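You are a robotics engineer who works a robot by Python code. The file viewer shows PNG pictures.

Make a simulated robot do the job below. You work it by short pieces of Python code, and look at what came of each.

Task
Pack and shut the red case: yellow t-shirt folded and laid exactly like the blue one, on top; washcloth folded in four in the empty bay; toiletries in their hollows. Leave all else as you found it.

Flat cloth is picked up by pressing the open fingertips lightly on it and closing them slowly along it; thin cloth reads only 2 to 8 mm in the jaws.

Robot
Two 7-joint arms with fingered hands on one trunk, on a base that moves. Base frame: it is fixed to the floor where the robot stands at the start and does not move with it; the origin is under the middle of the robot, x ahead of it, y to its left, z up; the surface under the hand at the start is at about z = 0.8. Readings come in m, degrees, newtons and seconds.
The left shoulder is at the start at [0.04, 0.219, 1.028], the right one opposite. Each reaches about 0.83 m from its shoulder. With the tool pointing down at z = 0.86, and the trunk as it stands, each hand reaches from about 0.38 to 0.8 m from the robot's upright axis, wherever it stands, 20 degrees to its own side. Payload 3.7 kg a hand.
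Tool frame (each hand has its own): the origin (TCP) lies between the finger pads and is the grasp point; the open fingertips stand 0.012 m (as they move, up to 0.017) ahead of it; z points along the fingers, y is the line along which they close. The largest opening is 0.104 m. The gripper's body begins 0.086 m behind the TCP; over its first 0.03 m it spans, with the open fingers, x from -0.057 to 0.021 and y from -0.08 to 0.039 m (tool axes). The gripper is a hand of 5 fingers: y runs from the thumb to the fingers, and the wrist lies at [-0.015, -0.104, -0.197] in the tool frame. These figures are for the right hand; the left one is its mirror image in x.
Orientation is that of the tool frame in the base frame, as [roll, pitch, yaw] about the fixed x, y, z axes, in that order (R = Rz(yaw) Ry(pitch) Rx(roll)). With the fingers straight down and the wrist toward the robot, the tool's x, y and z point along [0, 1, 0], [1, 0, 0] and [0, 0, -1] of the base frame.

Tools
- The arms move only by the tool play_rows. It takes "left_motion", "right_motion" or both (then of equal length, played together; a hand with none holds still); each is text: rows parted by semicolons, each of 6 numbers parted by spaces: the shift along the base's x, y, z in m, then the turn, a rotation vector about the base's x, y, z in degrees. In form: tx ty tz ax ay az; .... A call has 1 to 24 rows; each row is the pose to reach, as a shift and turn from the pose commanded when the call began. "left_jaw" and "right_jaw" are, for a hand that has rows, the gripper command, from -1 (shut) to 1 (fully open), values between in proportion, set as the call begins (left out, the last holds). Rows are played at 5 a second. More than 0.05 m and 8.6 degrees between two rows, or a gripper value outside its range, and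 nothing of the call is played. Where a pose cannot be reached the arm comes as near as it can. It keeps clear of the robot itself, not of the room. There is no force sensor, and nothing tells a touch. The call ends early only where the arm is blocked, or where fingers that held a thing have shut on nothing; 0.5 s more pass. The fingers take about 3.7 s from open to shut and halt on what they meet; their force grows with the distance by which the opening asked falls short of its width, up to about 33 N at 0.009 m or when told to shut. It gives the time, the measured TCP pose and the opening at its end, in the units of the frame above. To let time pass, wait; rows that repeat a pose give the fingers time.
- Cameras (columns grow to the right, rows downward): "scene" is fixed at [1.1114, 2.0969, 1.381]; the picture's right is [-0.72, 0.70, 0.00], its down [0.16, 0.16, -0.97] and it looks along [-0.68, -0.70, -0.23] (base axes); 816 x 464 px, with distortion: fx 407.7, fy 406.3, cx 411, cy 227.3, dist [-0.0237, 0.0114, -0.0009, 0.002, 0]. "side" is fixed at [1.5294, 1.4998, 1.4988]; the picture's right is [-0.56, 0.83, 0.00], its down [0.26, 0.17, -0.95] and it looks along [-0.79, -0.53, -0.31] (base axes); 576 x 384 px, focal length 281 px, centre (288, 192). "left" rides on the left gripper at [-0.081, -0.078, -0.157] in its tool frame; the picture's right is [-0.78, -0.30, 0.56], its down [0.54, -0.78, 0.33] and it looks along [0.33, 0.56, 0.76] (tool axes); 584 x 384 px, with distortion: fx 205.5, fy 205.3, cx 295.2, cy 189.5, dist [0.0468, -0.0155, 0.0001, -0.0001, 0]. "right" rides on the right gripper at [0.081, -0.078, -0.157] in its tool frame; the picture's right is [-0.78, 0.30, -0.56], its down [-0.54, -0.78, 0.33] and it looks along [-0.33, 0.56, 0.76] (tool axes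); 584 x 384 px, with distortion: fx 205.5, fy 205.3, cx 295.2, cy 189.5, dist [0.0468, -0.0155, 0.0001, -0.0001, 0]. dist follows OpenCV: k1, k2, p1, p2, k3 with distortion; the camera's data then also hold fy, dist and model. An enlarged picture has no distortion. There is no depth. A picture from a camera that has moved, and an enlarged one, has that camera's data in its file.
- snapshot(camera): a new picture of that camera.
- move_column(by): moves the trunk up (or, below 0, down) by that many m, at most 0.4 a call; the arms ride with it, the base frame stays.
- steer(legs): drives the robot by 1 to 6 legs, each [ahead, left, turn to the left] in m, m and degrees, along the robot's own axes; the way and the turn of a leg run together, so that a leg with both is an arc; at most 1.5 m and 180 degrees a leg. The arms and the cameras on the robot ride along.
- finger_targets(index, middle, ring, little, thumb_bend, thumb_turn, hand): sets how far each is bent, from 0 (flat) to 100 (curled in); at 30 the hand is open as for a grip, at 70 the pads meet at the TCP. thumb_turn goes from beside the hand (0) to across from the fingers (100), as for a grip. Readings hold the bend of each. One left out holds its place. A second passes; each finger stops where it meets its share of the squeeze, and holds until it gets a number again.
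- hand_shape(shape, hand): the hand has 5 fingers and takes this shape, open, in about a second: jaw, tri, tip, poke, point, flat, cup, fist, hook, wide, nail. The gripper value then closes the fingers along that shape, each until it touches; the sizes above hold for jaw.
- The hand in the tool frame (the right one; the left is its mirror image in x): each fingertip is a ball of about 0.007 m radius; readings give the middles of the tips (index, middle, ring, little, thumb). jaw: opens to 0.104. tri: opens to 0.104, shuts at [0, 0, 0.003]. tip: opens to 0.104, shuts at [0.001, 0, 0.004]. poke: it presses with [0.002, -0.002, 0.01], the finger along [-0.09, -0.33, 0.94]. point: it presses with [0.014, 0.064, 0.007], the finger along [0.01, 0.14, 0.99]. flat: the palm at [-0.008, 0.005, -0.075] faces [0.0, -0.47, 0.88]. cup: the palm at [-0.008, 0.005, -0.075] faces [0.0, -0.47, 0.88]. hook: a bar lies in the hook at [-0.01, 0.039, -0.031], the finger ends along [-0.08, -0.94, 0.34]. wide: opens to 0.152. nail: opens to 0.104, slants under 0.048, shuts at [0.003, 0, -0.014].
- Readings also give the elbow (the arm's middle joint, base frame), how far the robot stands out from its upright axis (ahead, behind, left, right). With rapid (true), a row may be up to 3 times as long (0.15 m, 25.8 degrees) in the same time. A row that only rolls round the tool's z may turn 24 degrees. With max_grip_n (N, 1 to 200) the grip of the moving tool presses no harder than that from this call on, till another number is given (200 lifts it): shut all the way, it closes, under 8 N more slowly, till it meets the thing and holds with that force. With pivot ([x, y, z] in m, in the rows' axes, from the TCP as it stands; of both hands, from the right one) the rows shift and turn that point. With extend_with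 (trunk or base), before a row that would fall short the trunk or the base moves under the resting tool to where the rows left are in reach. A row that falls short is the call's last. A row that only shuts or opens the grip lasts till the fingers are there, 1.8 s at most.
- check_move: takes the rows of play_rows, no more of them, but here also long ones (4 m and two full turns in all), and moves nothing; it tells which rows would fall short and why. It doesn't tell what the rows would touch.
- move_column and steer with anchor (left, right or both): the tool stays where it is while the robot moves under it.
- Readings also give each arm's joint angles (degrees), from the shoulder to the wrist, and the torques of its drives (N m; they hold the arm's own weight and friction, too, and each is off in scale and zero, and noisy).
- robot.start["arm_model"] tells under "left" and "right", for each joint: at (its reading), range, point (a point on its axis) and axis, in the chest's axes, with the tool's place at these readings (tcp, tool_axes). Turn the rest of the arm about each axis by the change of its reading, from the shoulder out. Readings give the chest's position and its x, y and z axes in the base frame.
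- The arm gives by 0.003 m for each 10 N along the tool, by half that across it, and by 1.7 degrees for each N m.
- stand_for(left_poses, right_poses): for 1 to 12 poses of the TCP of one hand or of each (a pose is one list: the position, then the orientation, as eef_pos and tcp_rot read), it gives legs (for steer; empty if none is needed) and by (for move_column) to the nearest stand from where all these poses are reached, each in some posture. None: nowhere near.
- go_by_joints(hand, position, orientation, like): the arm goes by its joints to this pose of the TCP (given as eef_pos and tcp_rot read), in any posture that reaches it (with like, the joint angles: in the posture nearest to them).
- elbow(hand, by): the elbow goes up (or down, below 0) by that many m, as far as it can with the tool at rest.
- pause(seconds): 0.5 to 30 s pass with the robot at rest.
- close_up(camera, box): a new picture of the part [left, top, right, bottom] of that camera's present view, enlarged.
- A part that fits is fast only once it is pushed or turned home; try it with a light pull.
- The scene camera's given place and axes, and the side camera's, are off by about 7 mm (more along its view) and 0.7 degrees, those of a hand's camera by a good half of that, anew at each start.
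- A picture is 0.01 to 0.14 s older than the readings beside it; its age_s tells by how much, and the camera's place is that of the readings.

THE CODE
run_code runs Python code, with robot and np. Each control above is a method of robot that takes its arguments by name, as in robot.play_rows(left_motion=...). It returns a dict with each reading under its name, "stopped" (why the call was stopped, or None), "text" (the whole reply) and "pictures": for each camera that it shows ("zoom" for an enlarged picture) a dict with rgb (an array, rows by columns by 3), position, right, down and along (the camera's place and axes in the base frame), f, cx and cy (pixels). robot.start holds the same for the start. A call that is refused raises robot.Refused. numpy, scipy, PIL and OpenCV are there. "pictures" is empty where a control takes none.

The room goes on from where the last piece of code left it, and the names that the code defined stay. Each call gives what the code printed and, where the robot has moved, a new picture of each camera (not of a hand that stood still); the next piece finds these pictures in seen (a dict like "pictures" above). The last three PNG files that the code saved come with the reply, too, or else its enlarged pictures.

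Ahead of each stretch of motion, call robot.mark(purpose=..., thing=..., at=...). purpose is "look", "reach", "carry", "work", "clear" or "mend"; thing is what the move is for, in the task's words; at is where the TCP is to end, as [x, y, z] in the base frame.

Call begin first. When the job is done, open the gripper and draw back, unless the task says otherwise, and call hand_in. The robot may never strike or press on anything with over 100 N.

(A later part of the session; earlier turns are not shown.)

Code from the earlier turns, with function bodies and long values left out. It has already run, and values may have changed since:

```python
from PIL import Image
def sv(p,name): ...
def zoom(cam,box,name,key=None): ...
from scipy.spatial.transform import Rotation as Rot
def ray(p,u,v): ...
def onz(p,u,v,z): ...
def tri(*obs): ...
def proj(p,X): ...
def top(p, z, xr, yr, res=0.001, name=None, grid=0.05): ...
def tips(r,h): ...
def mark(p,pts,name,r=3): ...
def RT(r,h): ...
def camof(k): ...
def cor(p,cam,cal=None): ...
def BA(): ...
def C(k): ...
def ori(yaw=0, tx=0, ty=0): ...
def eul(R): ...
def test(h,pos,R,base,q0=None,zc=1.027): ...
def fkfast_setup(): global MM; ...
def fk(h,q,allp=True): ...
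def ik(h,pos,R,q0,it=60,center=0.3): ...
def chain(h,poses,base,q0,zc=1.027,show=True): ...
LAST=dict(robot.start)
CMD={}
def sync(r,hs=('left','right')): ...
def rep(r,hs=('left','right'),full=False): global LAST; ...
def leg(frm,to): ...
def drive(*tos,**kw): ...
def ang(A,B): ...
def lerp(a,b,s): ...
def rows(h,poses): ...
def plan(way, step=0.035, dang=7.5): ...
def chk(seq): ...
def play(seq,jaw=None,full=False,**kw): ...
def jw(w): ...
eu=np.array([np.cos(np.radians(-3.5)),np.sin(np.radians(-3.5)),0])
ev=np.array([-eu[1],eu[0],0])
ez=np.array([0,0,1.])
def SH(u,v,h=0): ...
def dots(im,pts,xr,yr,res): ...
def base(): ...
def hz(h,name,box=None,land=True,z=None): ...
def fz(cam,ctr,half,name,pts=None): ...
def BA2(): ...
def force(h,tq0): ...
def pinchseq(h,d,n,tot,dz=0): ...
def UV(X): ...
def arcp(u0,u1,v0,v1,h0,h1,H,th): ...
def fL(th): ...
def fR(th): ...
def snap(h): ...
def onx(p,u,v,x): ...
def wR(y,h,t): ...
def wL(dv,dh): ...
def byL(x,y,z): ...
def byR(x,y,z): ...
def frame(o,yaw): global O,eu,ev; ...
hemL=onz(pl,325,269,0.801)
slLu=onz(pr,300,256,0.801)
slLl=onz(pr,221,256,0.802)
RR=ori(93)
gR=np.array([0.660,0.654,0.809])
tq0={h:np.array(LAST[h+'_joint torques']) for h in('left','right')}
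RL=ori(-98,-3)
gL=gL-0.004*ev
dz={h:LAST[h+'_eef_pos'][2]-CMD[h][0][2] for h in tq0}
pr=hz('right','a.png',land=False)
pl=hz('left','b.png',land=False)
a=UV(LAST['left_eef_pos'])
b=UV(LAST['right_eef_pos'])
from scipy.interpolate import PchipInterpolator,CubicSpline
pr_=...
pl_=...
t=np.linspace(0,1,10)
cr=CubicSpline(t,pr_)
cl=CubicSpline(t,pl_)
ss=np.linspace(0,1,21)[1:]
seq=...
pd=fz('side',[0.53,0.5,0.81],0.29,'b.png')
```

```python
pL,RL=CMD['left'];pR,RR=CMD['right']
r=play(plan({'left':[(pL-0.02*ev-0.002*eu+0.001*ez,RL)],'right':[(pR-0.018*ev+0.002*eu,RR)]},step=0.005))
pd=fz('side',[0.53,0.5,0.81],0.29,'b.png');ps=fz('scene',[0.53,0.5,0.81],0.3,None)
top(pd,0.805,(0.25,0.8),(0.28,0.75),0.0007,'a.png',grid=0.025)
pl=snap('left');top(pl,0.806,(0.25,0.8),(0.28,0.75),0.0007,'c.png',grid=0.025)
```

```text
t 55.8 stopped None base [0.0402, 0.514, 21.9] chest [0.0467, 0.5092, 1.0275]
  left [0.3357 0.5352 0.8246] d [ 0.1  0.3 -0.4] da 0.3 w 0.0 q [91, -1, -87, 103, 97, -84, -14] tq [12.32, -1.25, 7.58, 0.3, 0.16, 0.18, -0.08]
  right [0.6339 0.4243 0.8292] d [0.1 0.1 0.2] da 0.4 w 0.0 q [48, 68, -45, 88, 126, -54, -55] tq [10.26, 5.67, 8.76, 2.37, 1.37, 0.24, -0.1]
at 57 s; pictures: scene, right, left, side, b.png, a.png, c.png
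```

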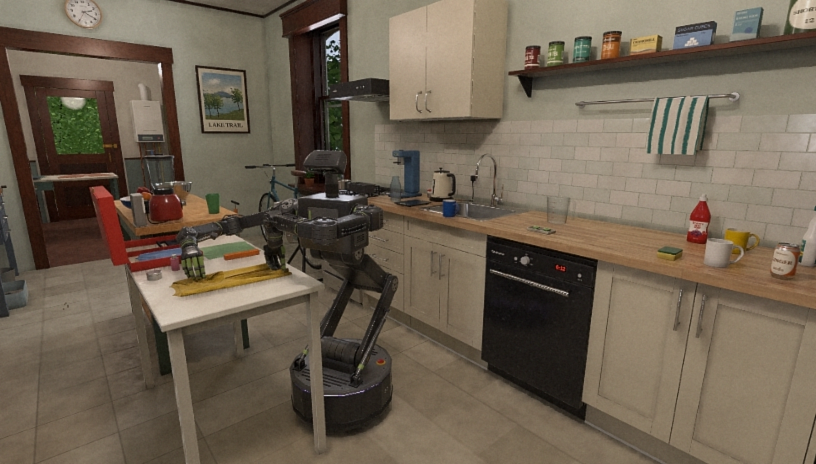

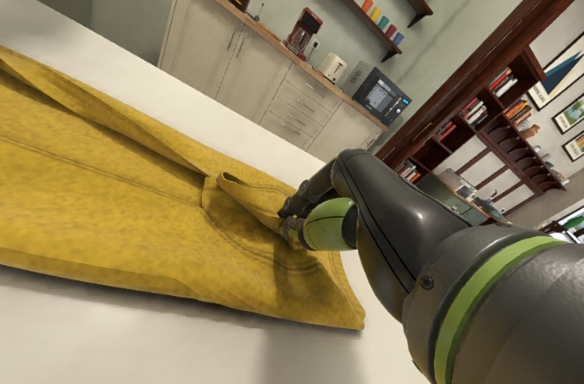

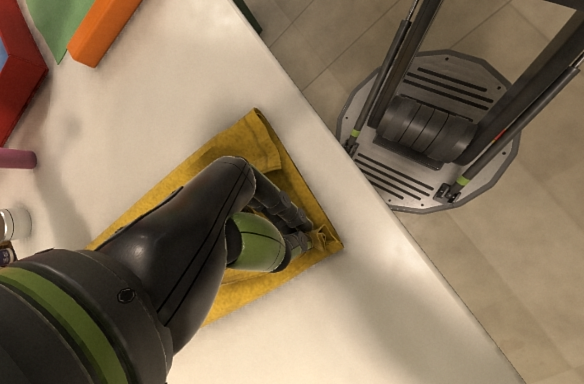

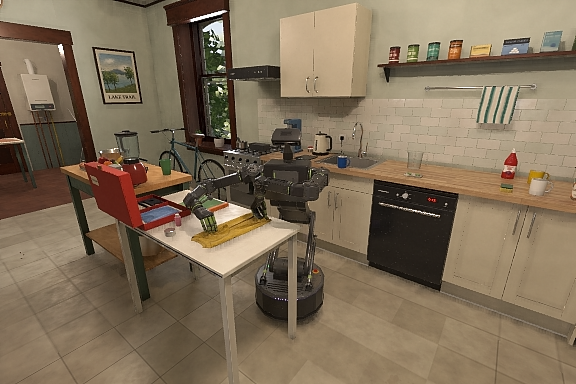

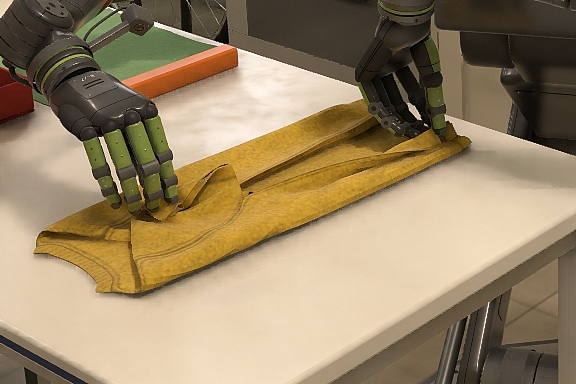

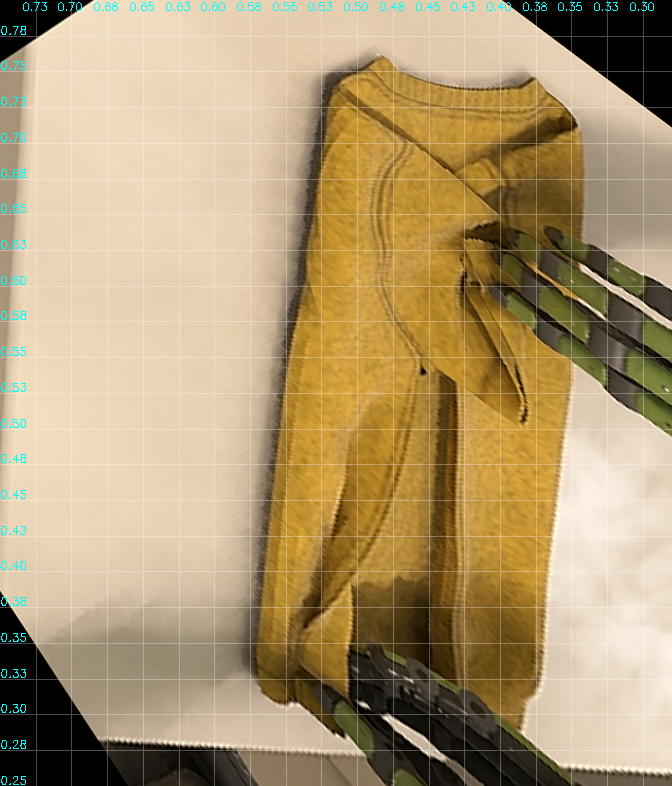

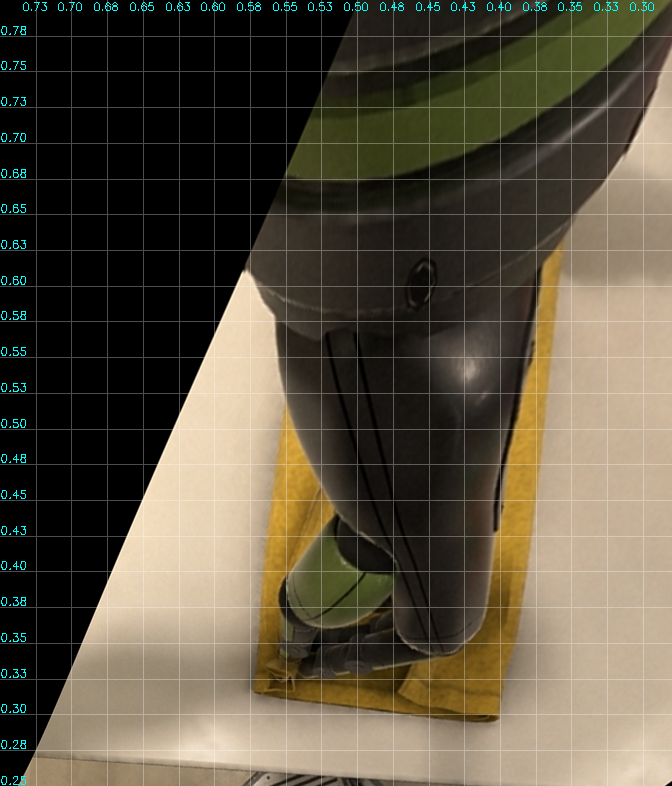

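```python
pL,RL=CMD['left'];pR,RR=CMD['right']
robot.mark(purpose='clear',thing='yellow t-shirt',at=(pR+0.05*ez).tolist())
RLs=ori(-98,-12);RRs=ori(88,-12)
way={'left':[(pL-0.003*ev+0.008*ez,RL),(pL-0.01*ev+0.028*ez,ori(-98,18)),(pL+0.055*ez,RLs)],'right':[(pR-0.003*ev+0.008*ez,RR),(pR-0.01*ev+0.028*ez,ori(78,16)),(pR+0.015*ev-0.01*eu+0.055*ez,RRs)]}
r=play(plan(way,step=[0.002,0.01,0.015]),jaw={'left':jw(0.036),'right':jw(0.036)})
pd=fz('side',[0.5,0.47,0.81],0.25,'a.png')
pr=hz('right','b.png',box=[140,150,370,340],z=0.815);pl=hz('left','c.png',box=[230,130,400,300],z=0.808)
```

```text
t 60.6 stopped None base [0.0402, 0.514, 21.9] chest [0.0466, 0.5113, 1.0275]
  left [0.3354 0.5356 0.8795] d [-0.2  0.7 -0.5] da 0.5 w 0.0365 q [74, 20, -68, 114, 105, -67, -31] tq [13.32, -2.48, 7.42, 1.09, 0.5, 0.79, -0.07]
  right [0.6258 0.4412 0.8847] d [-0.3  0.7  0.7] da 0.1 w 0.0392 q [80, 51, -60, 84, 95, -90, -35] tq [13.65, 1.62, 7.1, 1.08, 0.8, 0.32, -0.12]
at 61 s; pictures: scene, right, left, side, a.png, b.png, c.png
```

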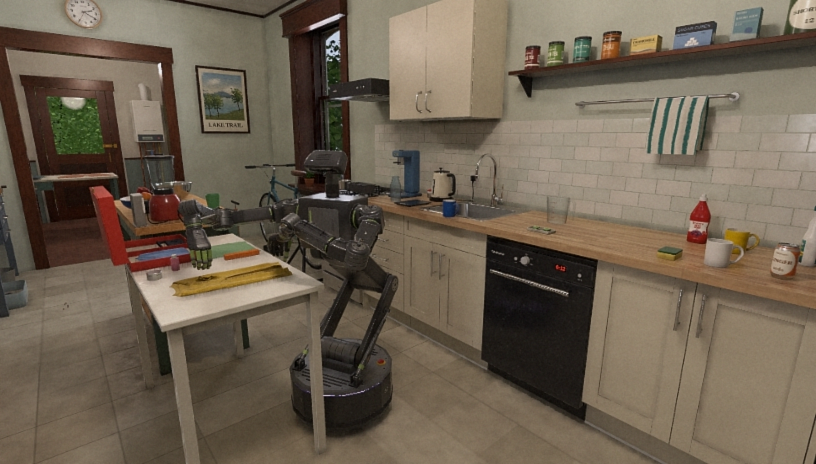

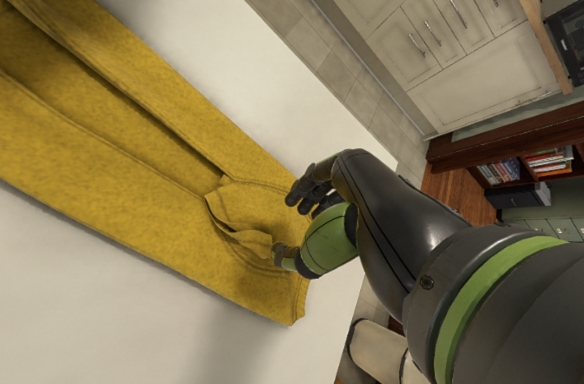

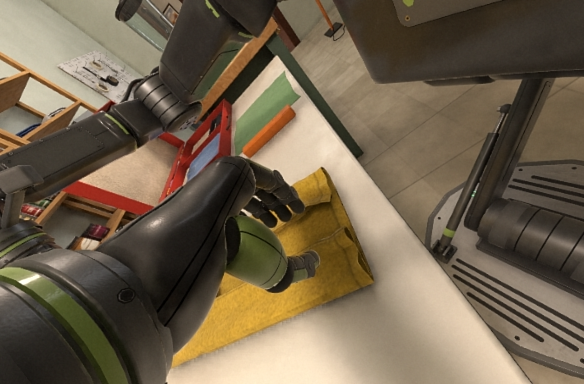

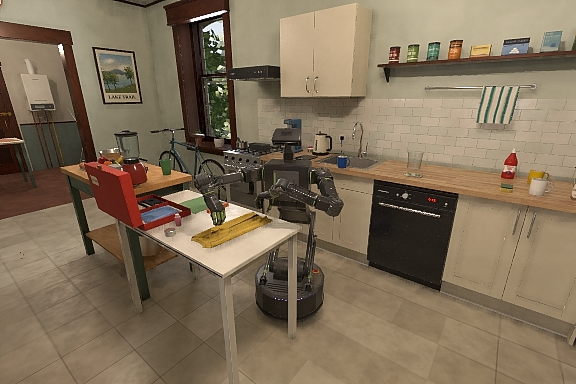

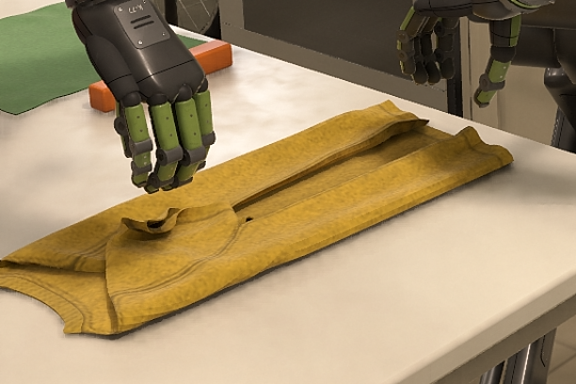

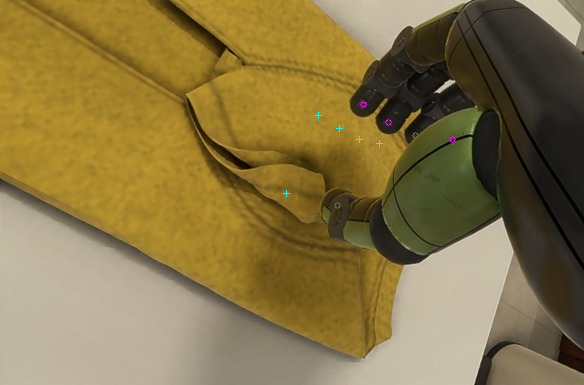

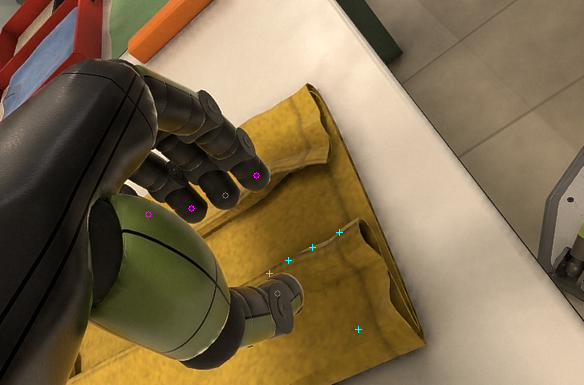

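```python
print('cuff low',tri((pr,187,95),(pd,232,207)))
print('cuff up',tri((pr,322,174),(pd,123,219)))
print('cuff mid',tri((pr,275,150),(pd,170,208)))
print('armpit',tri((pr,242,64),(pd,243,222)))
print('hem R fold',tri((pl,308,84),(pd,390,101)),'hem L fold',tri((pl,425,346),(pd,513,158)))
print('flap R end',tri((pl,327,162),(pd,429,120)),'flap L end',tri((pl,360,219),(pd,468,127)))
ps=fz('scene',[0.53,0.47,0.81],0.27,'a.png')
```

```text
cuff low (array([0.5469, 0.4407, 0.811 ]), [0.0026, 0.0026])
cuff up (array([0.6391, 0.4265, 0.8336]), [0.0082, 0.0082])
cuff mid (array([0.603 , 0.4315, 0.8309]), [0.0007, 0.0007])
armpit (array([0.5638, 0.4714, 0.8122]), [0.0022, 0.0022])
hem R fold (array([0.2941, 0.4061, 0.814 ]), [0.0004, 0.0004]) hem L fold (array([0.3182, 0.5772, 0.8045]), [0.0024, 0.0024])
flap R end (array([0.3108, 0.4702, 0.8143]), [0.0015, 0.0015]) flap L end (array([0.3104, 0.5174, 0.8184]), [0.0014, 0.0014])
at 61 s; pictures: a.png
```

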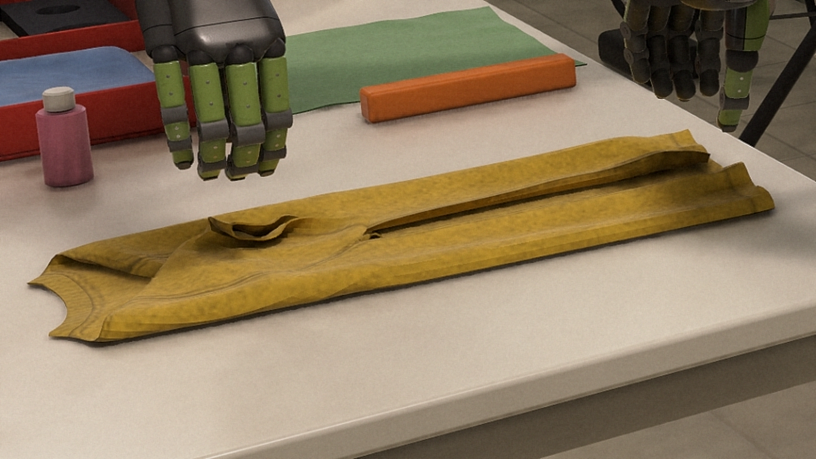

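```python
pb=fz('scene',[0.66,-0.05,0.82],0.16,'a.png');pb2=fz('scene',[0.75,-0.05,0.82],0.07,'b.png')
a=top(C('r2'),0.82,(0.5,0.8),(-0.17,0.08),0.0006,None,grid=0.025);b=top(C('l2'),0.82,(0.5,0.8),(-0.17,0.08),0.0006,None,grid=0.025)
Image.fromarray(np.hstack([a,b])).save('c.png')
print('tipL',tri((C('r2'),341,45),(C('l2'),113,123)))
print('tipR',tri((C('r2'),432,114),(C('s3'),84,326)))
print('near-left',tri((C('r2'),128,216),(C('l2'),305,347),(C('d3'),472,197)))
print('near-right',tri((C('r2'),360,348),(C('d3'),335,145),(C('s3'),625,202)))
print('far-left',tri((C('r2'),290,31),(C('l2'),77,174)))
print('far-right',tri((C('r2'),457,155),(C('s3'),135,282)))
```

```text
tipL (array([ 0.7662, -0.0062,  0.813 ]), [0.0023, 0.0023])
tipR (array([ 0.7612, -0.1049,  0.8133]), [0.0018, 0.0018])
near-left (array([0.557 , 0.039 , 0.8208]), [0.0022, 0.0037, 0.0021])
near-right (array([ 0.5474, -0.1329,  0.8201]), [0.0014, 0.0023, 0.0034])
far-left (array([0.7437, 0.0321, 0.8184]), [0.0024, 0.0024])
far-right (array([ 0.7348, -0.1416,  0.819 ]), [0.0016, 0.0016])
at 61 s; pictures: a.png, b.png, c.png
```

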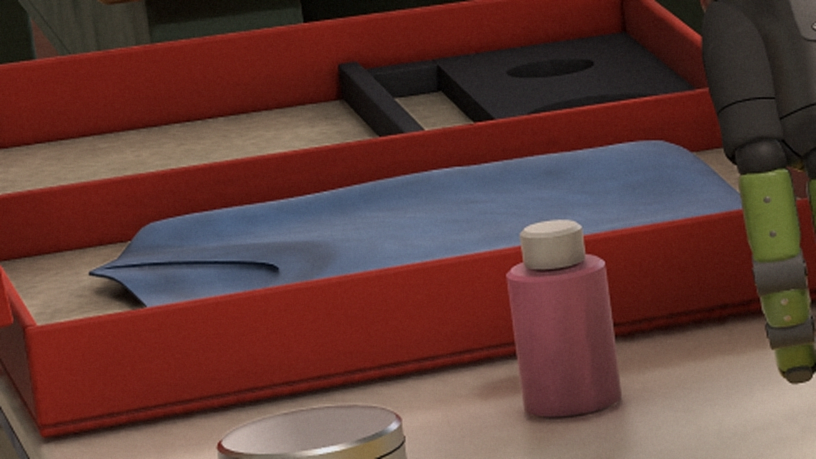

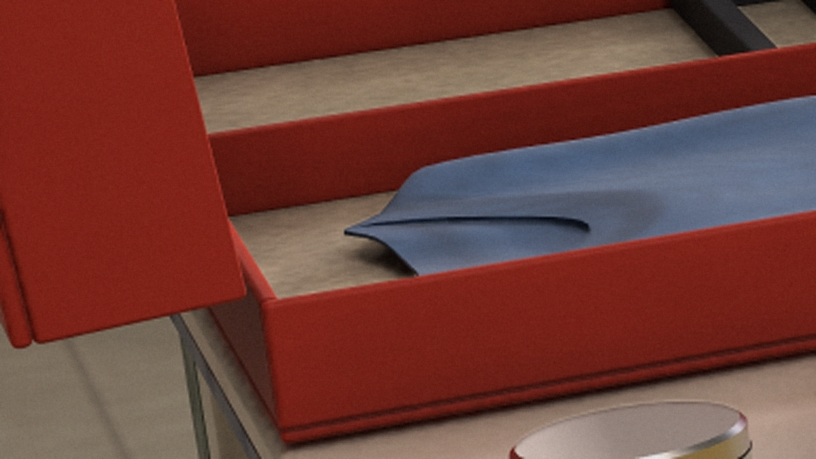

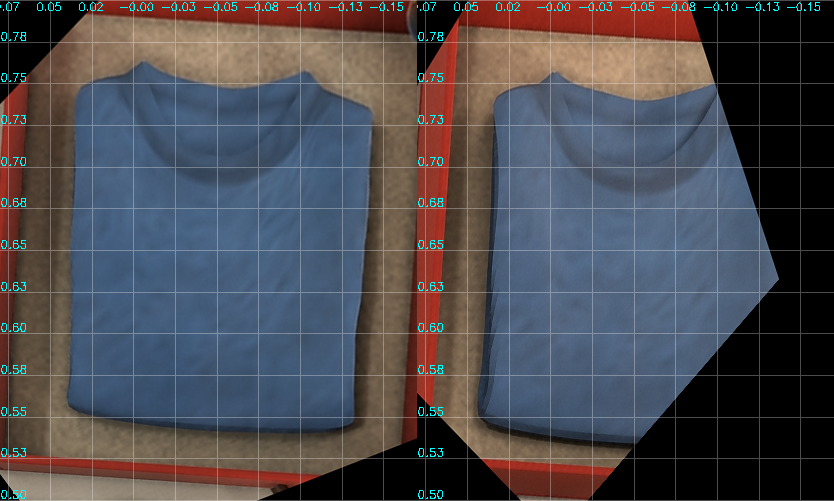

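```python
frame((0.306,0.490),-8.0)
def orS(yaw,tu=0,tv=0):
    # orientation in the shirt frame: yaw from eu, tilt about eu, tilt about ev
    a=np.arctan2(eu[1],eu[0]);return Rot.from_euler('z',a).as_matrix()@ori(yaw,tu,tv)
for b,zc in [((0.0,0.533,-8),1.027),((0.03,0.525,-8),1.027),((0.03,0.525,-8),1.10),((0.03,0.52,5),1.027)]:
    print(b,zc)
    for h,s in(('left',1),('right',-1)):
        chain(h,[(SH(0.022,s*0.062,0.016),orS(-s*32)),(SH(0.2,s*0.062,0.18),orS(-s*32,0,5)),(SH(0.39,s*0.062,0.036),orS(-s*32,0,12))],b,LAST[h+'_joint angles'],zc)
```

```text
(0.0, 0.533, -8) 1.027
  left [0.34 0.55 0.81] err 0.001 0.2 marg 0 [ 83.  43. -88. 144.  50. -80.  71.] elb [0.34 0.91 1.  ]
  left [0.51 0.52 0.98] err 0.000 0.0 marg 40 [107.  34. -84.  95.  90. -74.  33.] elb [0.35 0.86 1.11]
  left [0.7  0.5  0.83] err 0.016 0.2 marg 0 [ 91.  -7. -82.   2.  98. -69. -24.] elb [0.37 0.64 1.04]
  right [0.32 0.43 0.81] err 0.001 0.1 marg 0 [ 81.  43. -86. 144.  50. -81.  71.] elb [0.22 0.08 0.99]
  right [0.5  0.4  0.98] err 0.000 0.0 marg 40 [106.  33. -84.  95.  90. -75.  34.] elb [0.25 0.12 1.11]
  right [0.68 0.37 0.83] err 0.016 0.2 marg 0 [ 91.  -7. -81.   2.  98. -69. -23.] elb [0.33 0.33 1.04]
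(0.03, 0.525, -8) 1.027
  left [0.34 0.55 0.81] err 0.040 6.4 marg 0 [ 85.  43. -90. 144.  49. -82.  77.] elb [0.37 0.9  1.01]
  left [0.51 0.52 0.98] err 0.000 0.0 marg 40 [109.  37. -85. 103.  91. -74.  38.] elb [0.38 0.87 1.11]
  left [0.7  0.5  0.83] err 0.000 0.0 marg 31 [ 90.   8. -86.  35.  95. -67.  -5.] elb [0.42 0.72 1.03]
  right [0.32 0.43 0.81] err 0.035 5.6 marg 0 [ 85.  41. -91. 144.  49. -83.  79.] elb [0.26 0.08 1.01]
  right [0.5  0.4  0.98] err 0.000 0.0 marg 40 [109.  35. -85. 102.  91. -74.  39.] elb [0.27 0.1  1.12]
  right [0.68 0.37 0.83] err 0.000 0.0 marg 30 [ 90.   7. -86.  34.  95. -67.  -5.] elb [0.35 0.24 1.03]
(0.03, 0.525, -8) 1.1
  left [0.34 0.55 0.81] err 0.016 2.4 marg 0 [ 62.  44. -88. 144.  29. -83.  69.] elb [0.34 0.91 0.99]
  left [0.51 0.52 0.98] err 0.000 0.0 marg 35 [ 95.  38. -81. 108.  79. -74.  41.] elb [0.39 0.88 1.13]
  left [0.7  0.5  0.83] err 0.000 0.0 marg 30 [ 82.   7. -81.  33.  89. -62.  -8.] elb [0.42 0.71 1.06]
  right [0.32 0.43 0.81] err 0.011 1.8 marg 0 [ 61.  42. -88. 144.  29. -85.  69.] elb [0.23 0.08 0.98]
  right [0.5  0.4  0.98] err 0.000 0.0 marg 36 [ 95.  37. -80. 108.  78. -74.  42.] elb [0.28 0.09 1.13]
  right [0.68 0.37 0.83] err 0.000 0.0 marg 28 [ 82.   6. -81.  31.  89. -62.  -7.] elb [0.35 0.24 1.06]
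(0.03, 0.52, 5) 1.027
  left [0.34 0.55 0.81] err 0.000 0.0 marg 2 [ 84.  32. -89. 141.  52. -77.  67.] elb [0.32 0.92 1.  ]
  left [0.51 0.52 0.98] err 0.000 0.0 marg 43 [107.  20. -84.  91.  93. -72.  30.] elb [0.33 0.86 1.12]
  left [0.7  0.5  0.83] err 0.035 1.0 marg 13 [ 89. -10. -85.  22.  98. -66. -13.] elb [0.37 0.69 1.03]
  right [0.32 0.43 0.81] err 0.098 16.4 marg 0 [ 86.  55. -92. 144.  47. -88.  87.] elb [0.31 0.08 1.01]
  right [0.5  0.4  0.98] err 0.000 0.0 marg 30 [112.  52. -86. 114.  90. -78.  46.] elb [0.31 0.08 1.11]
  right [0.68 0.37 0.83] err 0.000 0.0 marg 50 [ 91.  33. -89.  61.  92. -65.  11.] elb [0.38 0.17 1.03]
at 61 s; pictures: none, as the robot has not moved
```

```python
pL,RL=CMD['left']
def byRf(x,y,z): return (np.array([x,y,z])-RRs@np.array([-0.003,0.027,0.004]),RRs)
way={'right':[byRf(0.612,0.457,0.828),byRf(0.610,0.43,0.824),byRf(0.606,0.385,0.821),(np.array([0.59,0.35,0.875]),ori(80,-5)),(np.array([0.49,0.385,0.89]),ori(45))]}
seq=plan(way,step=[0.015,0.009,0.009,0.02,0.035]);n=len(seq['right'])
seq['left']=[lerp(CMD['left'],(np.array([0.345,0.555,0.885]),ori(-60)),max(0,(k+1-(n-8))/8)) for k in range(n)]
chk(seq)
robot.mark(purpose='work',thing='yellow t-shirt',at=way['right'][2][0].tolist())
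r=play(seq)
pd=fz('side',[0.53,0.47,0.81],0.27,'a.png');ps=fz('scene',[0.53,0.47,0.81],0.27,'b.png')
```

```text
every row is in reach
left fingertips at the last pose, as now bent (base frame): [[0.352, 0.531, 0.881], [0.367, 0.539, 0.881], [0.382, 0.547, 0.885], [0.396, 0.553, 0.897], [0.332, 0.578, 0.882]]
right fingertips at the last pose, as now bent (base frame): [[0.504, 0.408, 0.886], [0.516, 0.396, 0.886], [0.526, 0.384, 0.89], [0.539, 0.376, 0.902], [0.471, 0.367, 0.887]]
t 65.6 stopped None base [0.0402, 0.514, 21.9] chest [0.0459, 0.5099, 1.0278]
  right [0.4896 0.3853 0.8912] d [-0.4  0.3  1.2] da 0.5 w 0.0392 q [67, 88, -52, 136, 84, -67, 27] tq [5.52, 2.7, 6.97, -0.89, 0.11, 0.44, -0.17]
  left [0.345  0.5547 0.8847] d [ 0.  -0.3 -0.3] da 0.2 w 0.0365 q [86, 22, -75, 125, 81, -69, 22] tq [12.03, -1.81, 7.6, 0.17, -0.17, 0.82, -0.08]
at 66 s; pictures: scene, right, left, side, a.png, b.png
```

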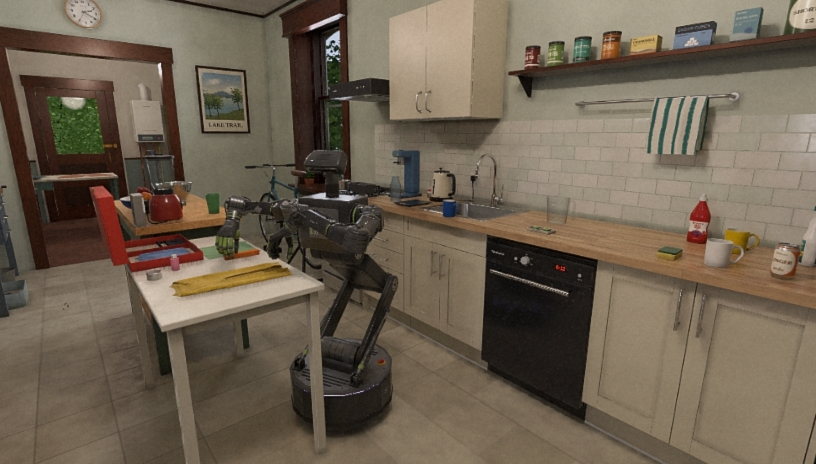

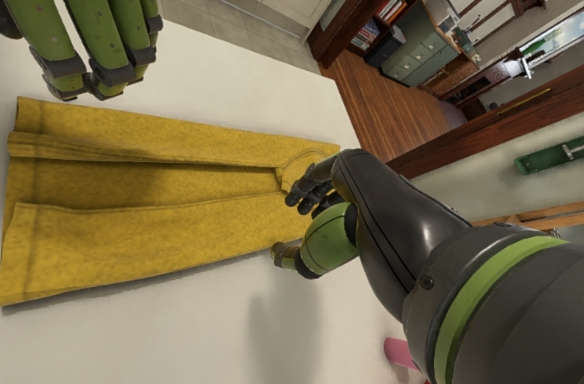

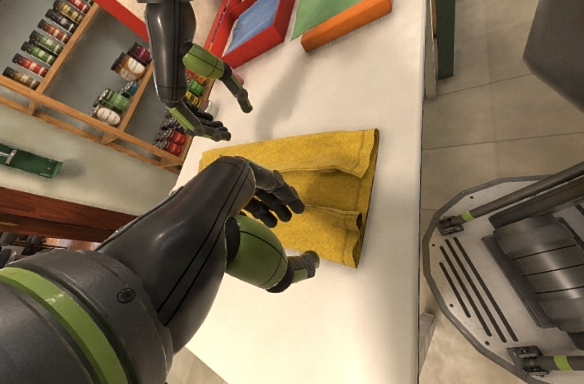

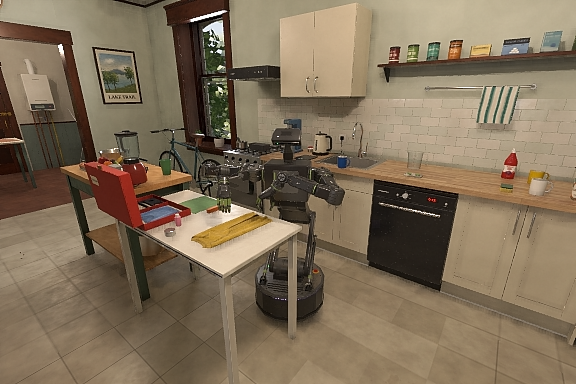

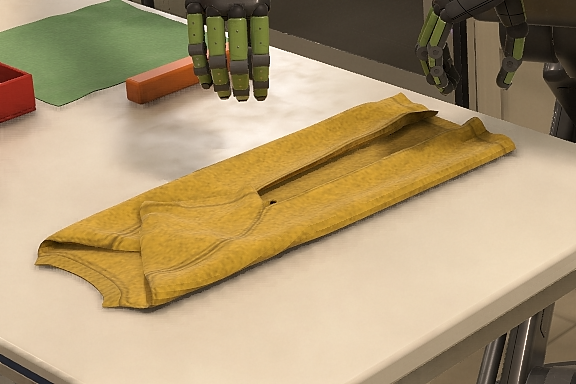

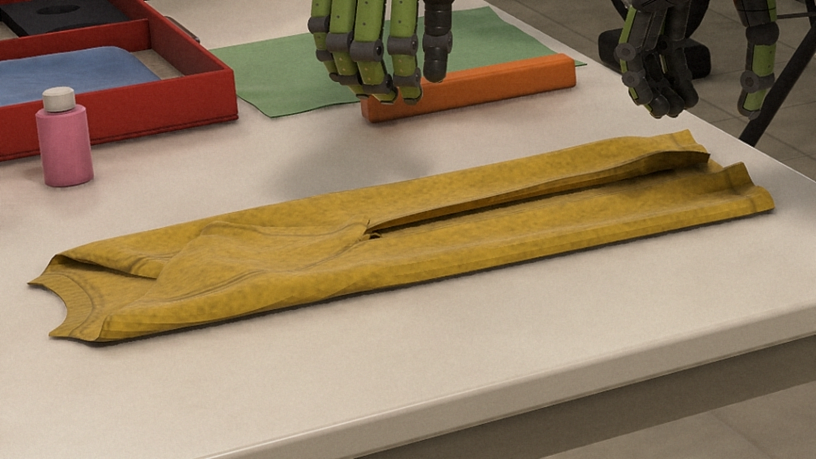

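```python
pl=cor(seen['left'],'left');pr=cor(seen['right'],'right')
a=top(pl,0.806,(0.25,0.5),(0.35,0.65),0.0006,None,grid=0.025);b=top(pr,0.806,(0.25,0.5),(0.35,0.65),0.0006,None,grid=0.025)
Image.fromarray(np.hstack([a,b])).save('c.png')
robot.mark(purpose='reach',thing='yellow t-shirt',at=SH(0.022,-0.062,0.016).tolist())
r=drive((-0.05,0.54,-8),anchor='both')
```

```text
legs [[-0.0874, 0.0371, -29.9]]
t 70.6 stopped None base [-0.0482, 0.5384, -9.0] chest [-0.045, 0.5375, 1.0276]
  left [0.3433 0.5508 0.8845] d [0. 0. 0.] da 0.0 w 0.0365 q [85, 48, -72, 129, 78, -71, 30] tq [12.11, -1.5, 7.43, 0.22, -0.27, 0.67, -0.02]
  right [0.4858 0.3803 0.8906] d [0. 0. 0.] da 0.0 w 0.0392 q [79, 32, -62, 88, 80, -75, 0] tq [15.67, 0.25, 7.49, 1.56, 0.25, 0.6, -0.03]
at 71 s; pictures: scene, right, left, side, c.png
```

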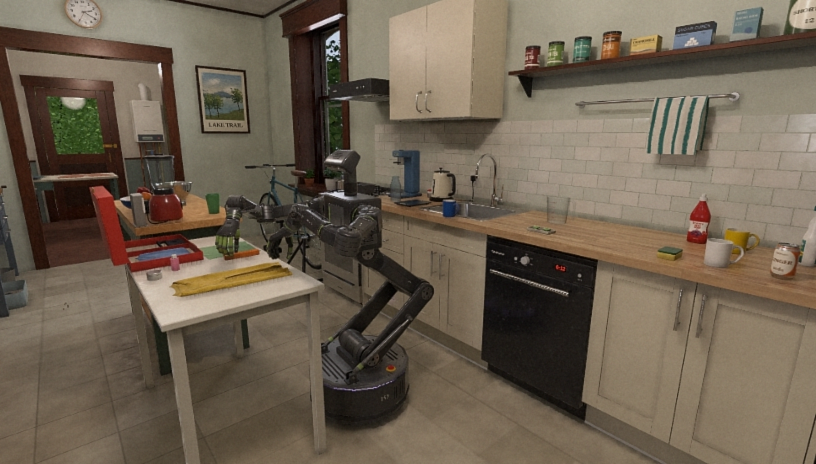

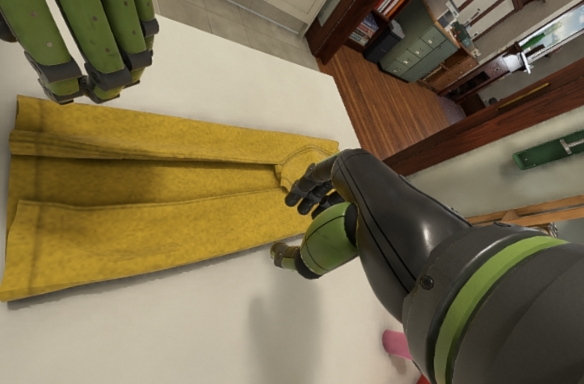

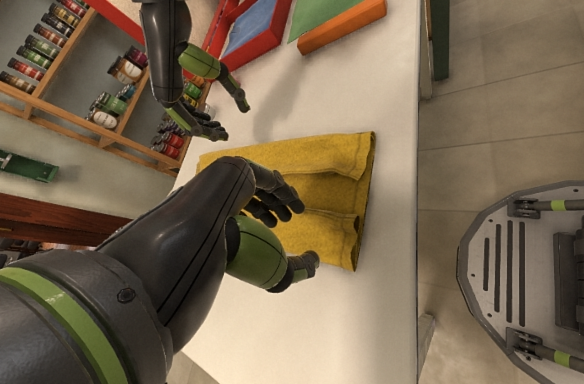

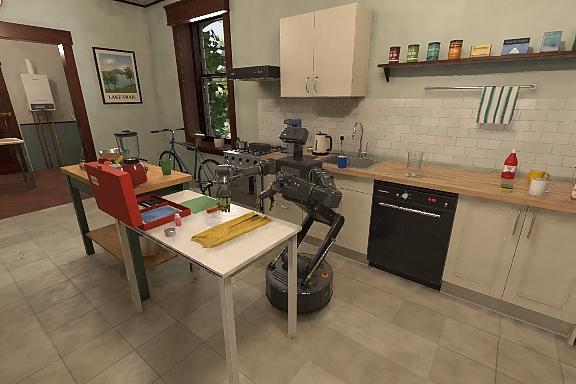

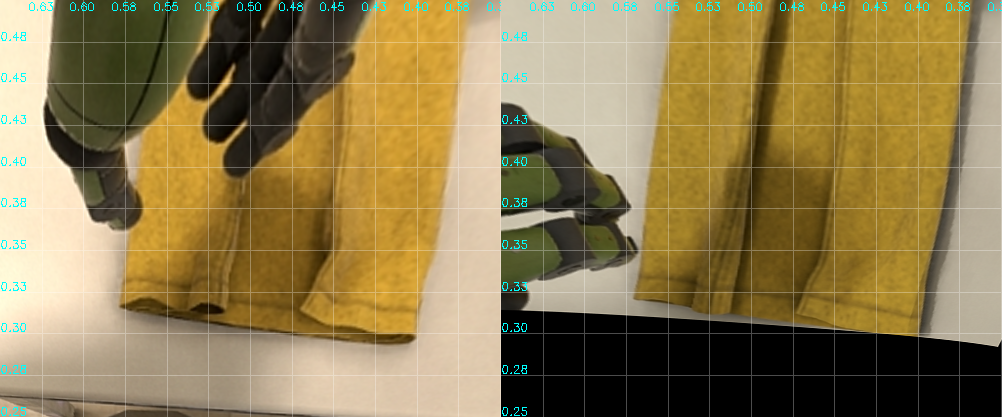

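```python
RL=orS(-33);RR=orS(33)
gL=SH(0.029,0.061,0.016);gR=SH(0.029,-0.061,0.014)
seq=plan({'left':[(gL+0.05*ez,RL),(gL+0.024*ez,RL)],'right':[(gR+0.05*ez+0.02*eu,RR),(gR+0.024*ez,RR)]},step=[0.03,0.015]);chk(seq)
r=play(seq,jaw={'left':jw(0.038),'right':jw(0.038)})
tq0={h:np.array(LAST[h+'_joint torques']) for h in('left','right')}
pr=hz('right','a.png',z=0.804);pl=hz('left','b.png',z=0.804);pd=fz('side',[0.33,0.49,0.9],0.22,'c.png')
```

```text
every row is in reach
left fingertips at the last pose, as now bent (base frame): [[0.358, 0.524, 0.834], [0.369, 0.537, 0.834], [0.381, 0.549, 0.838], [0.392, 0.559, 0.85], [0.323, 0.562, 0.835]]
right fingertips at the last pose, as now bent (base frame): [[0.347, 0.441, 0.832], [0.354, 0.425, 0.832], [0.36, 0.41, 0.836], [0.369, 0.398, 0.848], [0.302, 0.413, 0.833]]
t 73.4 stopped None base [-0.0482, 0.5384, -9.0] chest [-0.0457, 0.5373, 1.0273]
  left [0.3428 0.5456 0.8378] d [-0.4 -0.8 -0.2] da 0.2 w 0.0381 q [80, 44, -78, 134, 58, -79, 58] tq [11.94, -1.45, 6.99, 0.62, -0.6, 0.4, 0.0]
  right [0.326  0.4244 0.836 ] d [-0.2 -1.2 -0. ] da 0.1 w 0.0397 q [72, 39, -69, 133, 55, -84, 53] tq [10.57, 0.43, 6.46, 1.02, -0.3, 0.23, -0.07]
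at 73 s; pictures: scene, right, left, side, a.png, b.png, c.png
```

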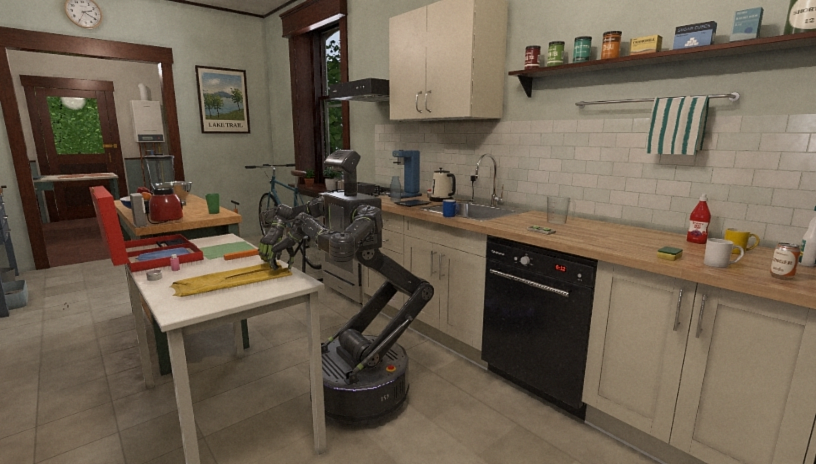

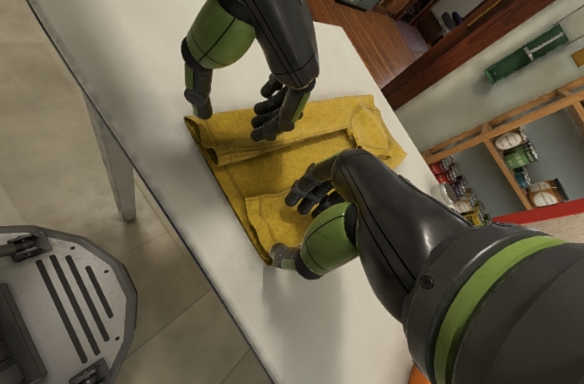

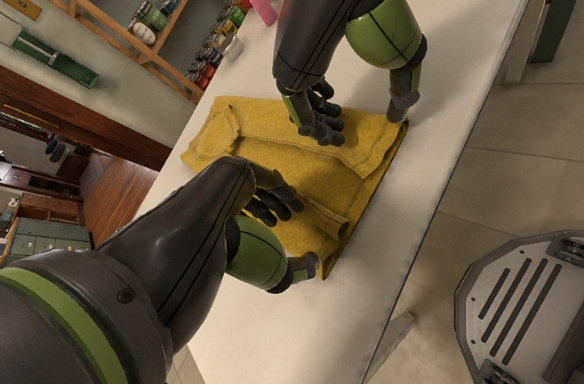

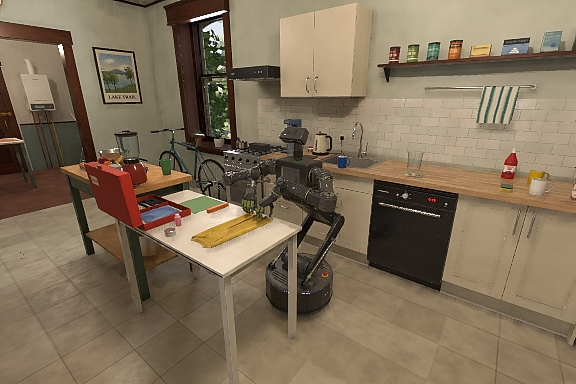

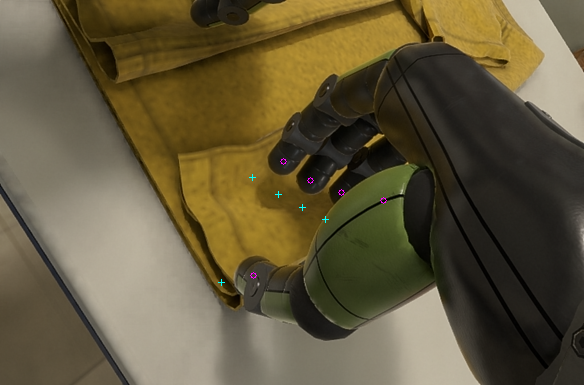

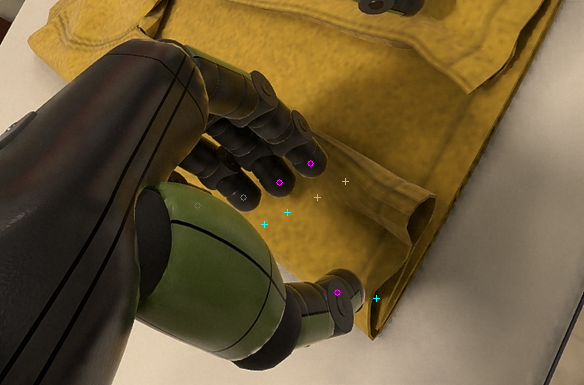

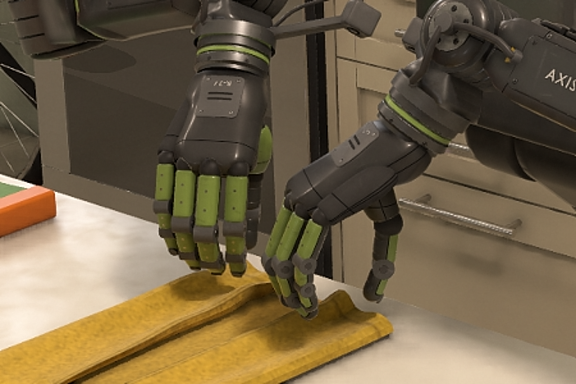

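```python
gR=gR+0.003*eu;gL=gL+0.001*eu;gL[2]=0.8115;gR[2]=0.808
r=play(plan({'left':[(gL+0.008*ez,RL),(gL,RL)],'right':[(gR+0.008*ez,RR),(gR,RR)]},step=[0.008,0.003]))
for h in tq0: print(h,force(h,tq0[h]))
print('tips uv',[np.round(UV(x),3).tolist() for x in np.vstack([tips(LAST,'left')[[0,1,4]],tips(LAST,'right')[[0,1,4]]])])
dz={h:LAST[h+'_eef_pos'][2]-CMD[h][0][2] for h in tq0};print(dz)
if min(dz.values())>0.0015:
    seq={'left':pinchseq('left',0.014*eu,6,9,max(0,dz['left']-0.003)),'right':pinchseq('right',0.014*eu,6,9,max(0,dz['right']-0.003))}
    r=play(seq,jaw={'left':-1,'right':-1},full=True)
pr=hz('right','a.png',land=False);pl=hz('left','b.png',land=False);ps=fz('scene',[0.53,0.47,0.81],0.27,'c.png')
```

```text
t 75.0 stopped None base [-0.0482, 0.5384, -9.0] chest [-0.0472, 0.5376, 1.0281]
  left [0.3438 0.5452 0.8152] d [-0.4 -1.   3.7] da 0.3 w 0.0386 q [77, 44, -80, 134, 53, -76, 58] tq [9.53, -1.45, 4.47, 1.06, 0.11, 0.08, -0.08]
  right [0.329  0.4239 0.8114] d [-0.2 -1.2  3.4] da 0.3 w 0.0362 q [68, 40, -71, 132, 51, -82, 52] tq [9.3, 1.03, 4.14, 0.39, 0.15, -0.2, -0.18]
left [ 1.5757 -0.1831  6.0764]
right [0.06   0.5564 5.2168]
tips uv [[0.048, 0.041, 0.013], [0.057, 0.055, 0.014], [0.007, 0.075, 0.014], [0.051, -0.043, 0.009], [0.06, -0.058, 0.009], [0.009, -0.077, 0.01]]
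{'left': np.float64(0.0037000000000000366), 'right': np.float64(0.0033999999999999586)}
t 77.3 stopped None base [-0.0482, 0.5384, -9.0] chest [-0.0468, 0.5376, 1.028]
  left [0.3575 0.5426 0.8153] d [-0.6 -1.7  3.1] da 0.3 w 0.0 q [78, 44, -80, 131, 54, -75, 56] tq [9.92, -0.37, 5.15, 1.03, -0.13, 0.03, -0.1]
    bend [70.0, 71.0, 72.0, 72.0, 69.0, 100.0] tips [[-0.0076, 0.0031, 0.0048], [0.0069, 0.004, 0.004], [0.0276, -0.0006, 0.0005], [0.0434, 0.0014, -0.0128], [-0.002, -0.0082, 0.0024]] elbow [0.293, 0.914, 0.98]
  right [0.3428 0.4229 0.8116] d [-0.3 -0.3  3.2] da 0.3 w 0.0 q [68, 40, -71, 129, 51, -80, 50] tq [8.62, 1.74, 4.66, 0.6, -0.01, -0.4, -0.14]
    bend [70.0, 71.0, 71.0, 72.0, 69.0, 100.0] tips [[0.0062, 0.004, 0.0051], [-0.0122, 0.0042, 0.004], [-0.0281, 0.0005, 0.0013], [-0.0437, 0.0012, -0.0122], [0.0, -0.0109, 0.0032]] elbow [0.1671, 0.093, 0.9401]
at 78 s; pictures: scene, right, left, side, a.png, b.png, c.png
```

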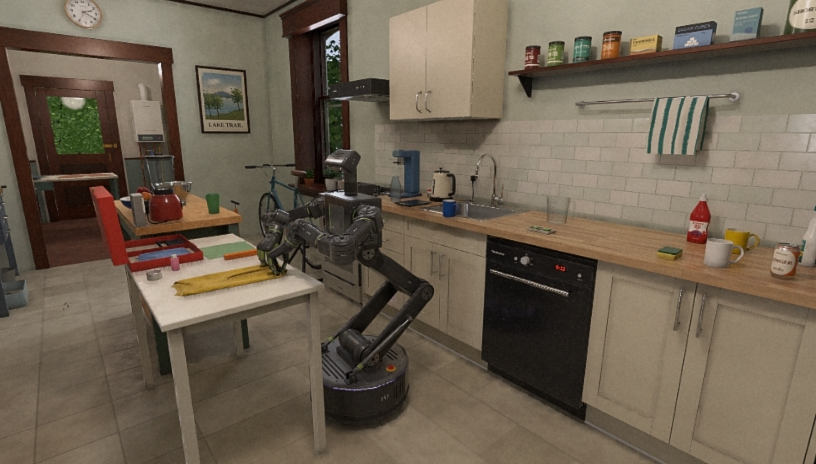

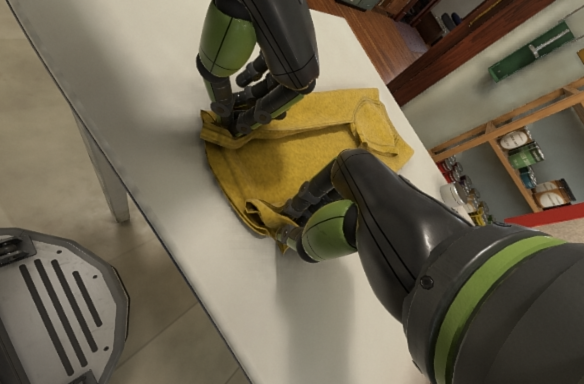

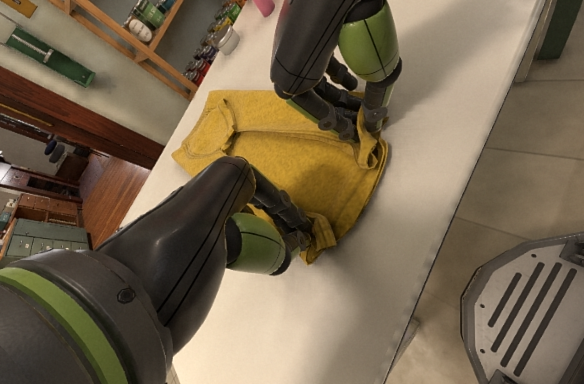

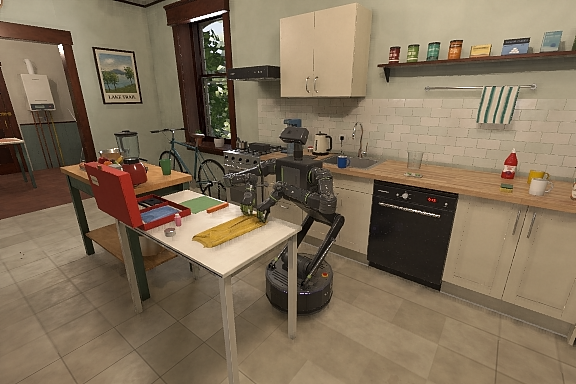

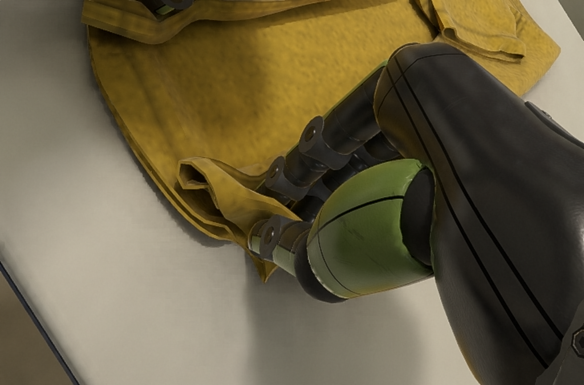

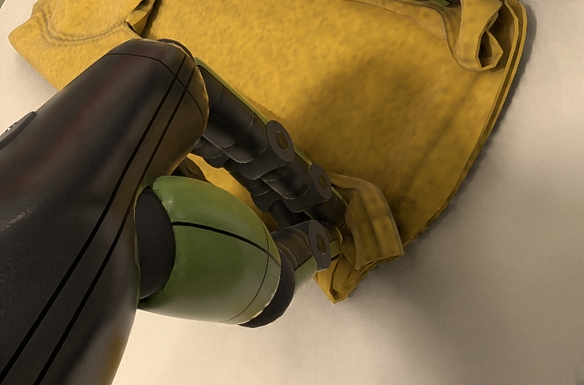

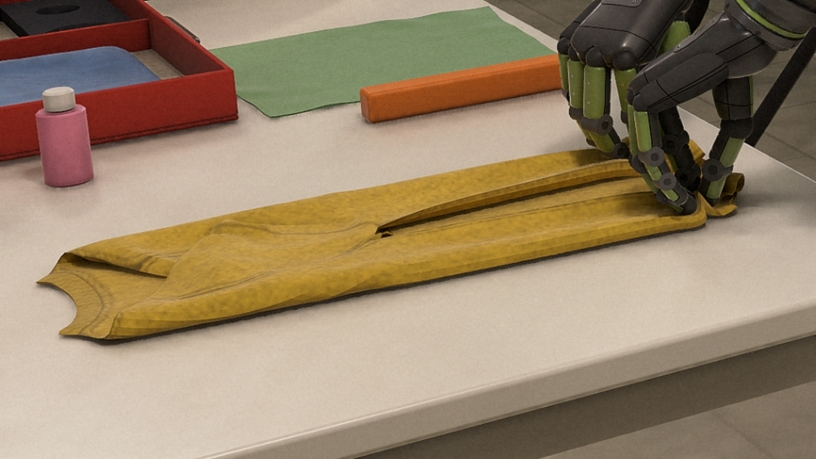

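```python
a=UV(CMD['left'][0]);b=UV(CMD['right'][0]);print(a,b)
pts=np.array([(0.044,0.016),(0.051,0.042),(0.072,0.08),(0.105,0.117),(0.15,0.148)]);cs=CubicSpline(np.linspace(0,1,5),pts);ss=np.linspace(0,1,13)[1:]
seq={'left':[(SH(cs(s)[0],0.061,cs(s)[1]+0.002),orS(-33,0,6*s)) for s in ss],'right':[(SH(cs(s)[0],-0.061,cs(s)[1]-0.001),orS(33,0,6*s)) for s in ss]}
chk(seq)
robot.mark(purpose='work',thing='yellow t-shirt',at=SH(0.365,-0.061,0.04).tolist())
r=play(seq)
pd=fz('side',[0.53,0.47,0.86],0.3,'a.png');ps=fz('scene',[0.53,0.47,0.87],0.32,'b.png')
```

```text
[0.044  0.061  0.0142] [ 0.046  -0.061   0.0104]
every row is in reach
left fingertips at the last pose, as now bent (base frame): [[0.46, 0.523, 0.944], [0.471, 0.533, 0.943], [0.481, 0.55, 0.947], [0.494, 0.559, 0.958], [0.458, 0.534, 0.947]]
right fingertips at the last pose, as now bent (base frame): [[0.447, 0.415, 0.94], [0.454, 0.398, 0.94], [0.458, 0.382, 0.942], [0.466, 0.369, 0.954], [0.436, 0.403, 0.942]]
t 80.7 stopped None base [-0.0482, 0.5384, -9.0] chest [-0.0448, 0.5372, 1.0303]
  left [0.4628 0.528  0.9486] d [-0.2 -1.5  0.6] da 0.1 w 0.0 q [92, 34, -70, 98, 80, -82, 33] tq [15.02, -1.05, 7.9, 0.52, -0.38, 0.68, 0.01]
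  right [0.4462 0.4078 0.9445] d [ 0.1 -0.9 -0.5] da 0.1 w 0.0 q [85, 28, -61, 97, 74, -88, 31] tq [14.37, -0.65, 7.17, 0.88, -0.03, 0.41, -0.04]
at 81 s; pictures: scene, right, left, side, a.png, b.png
```

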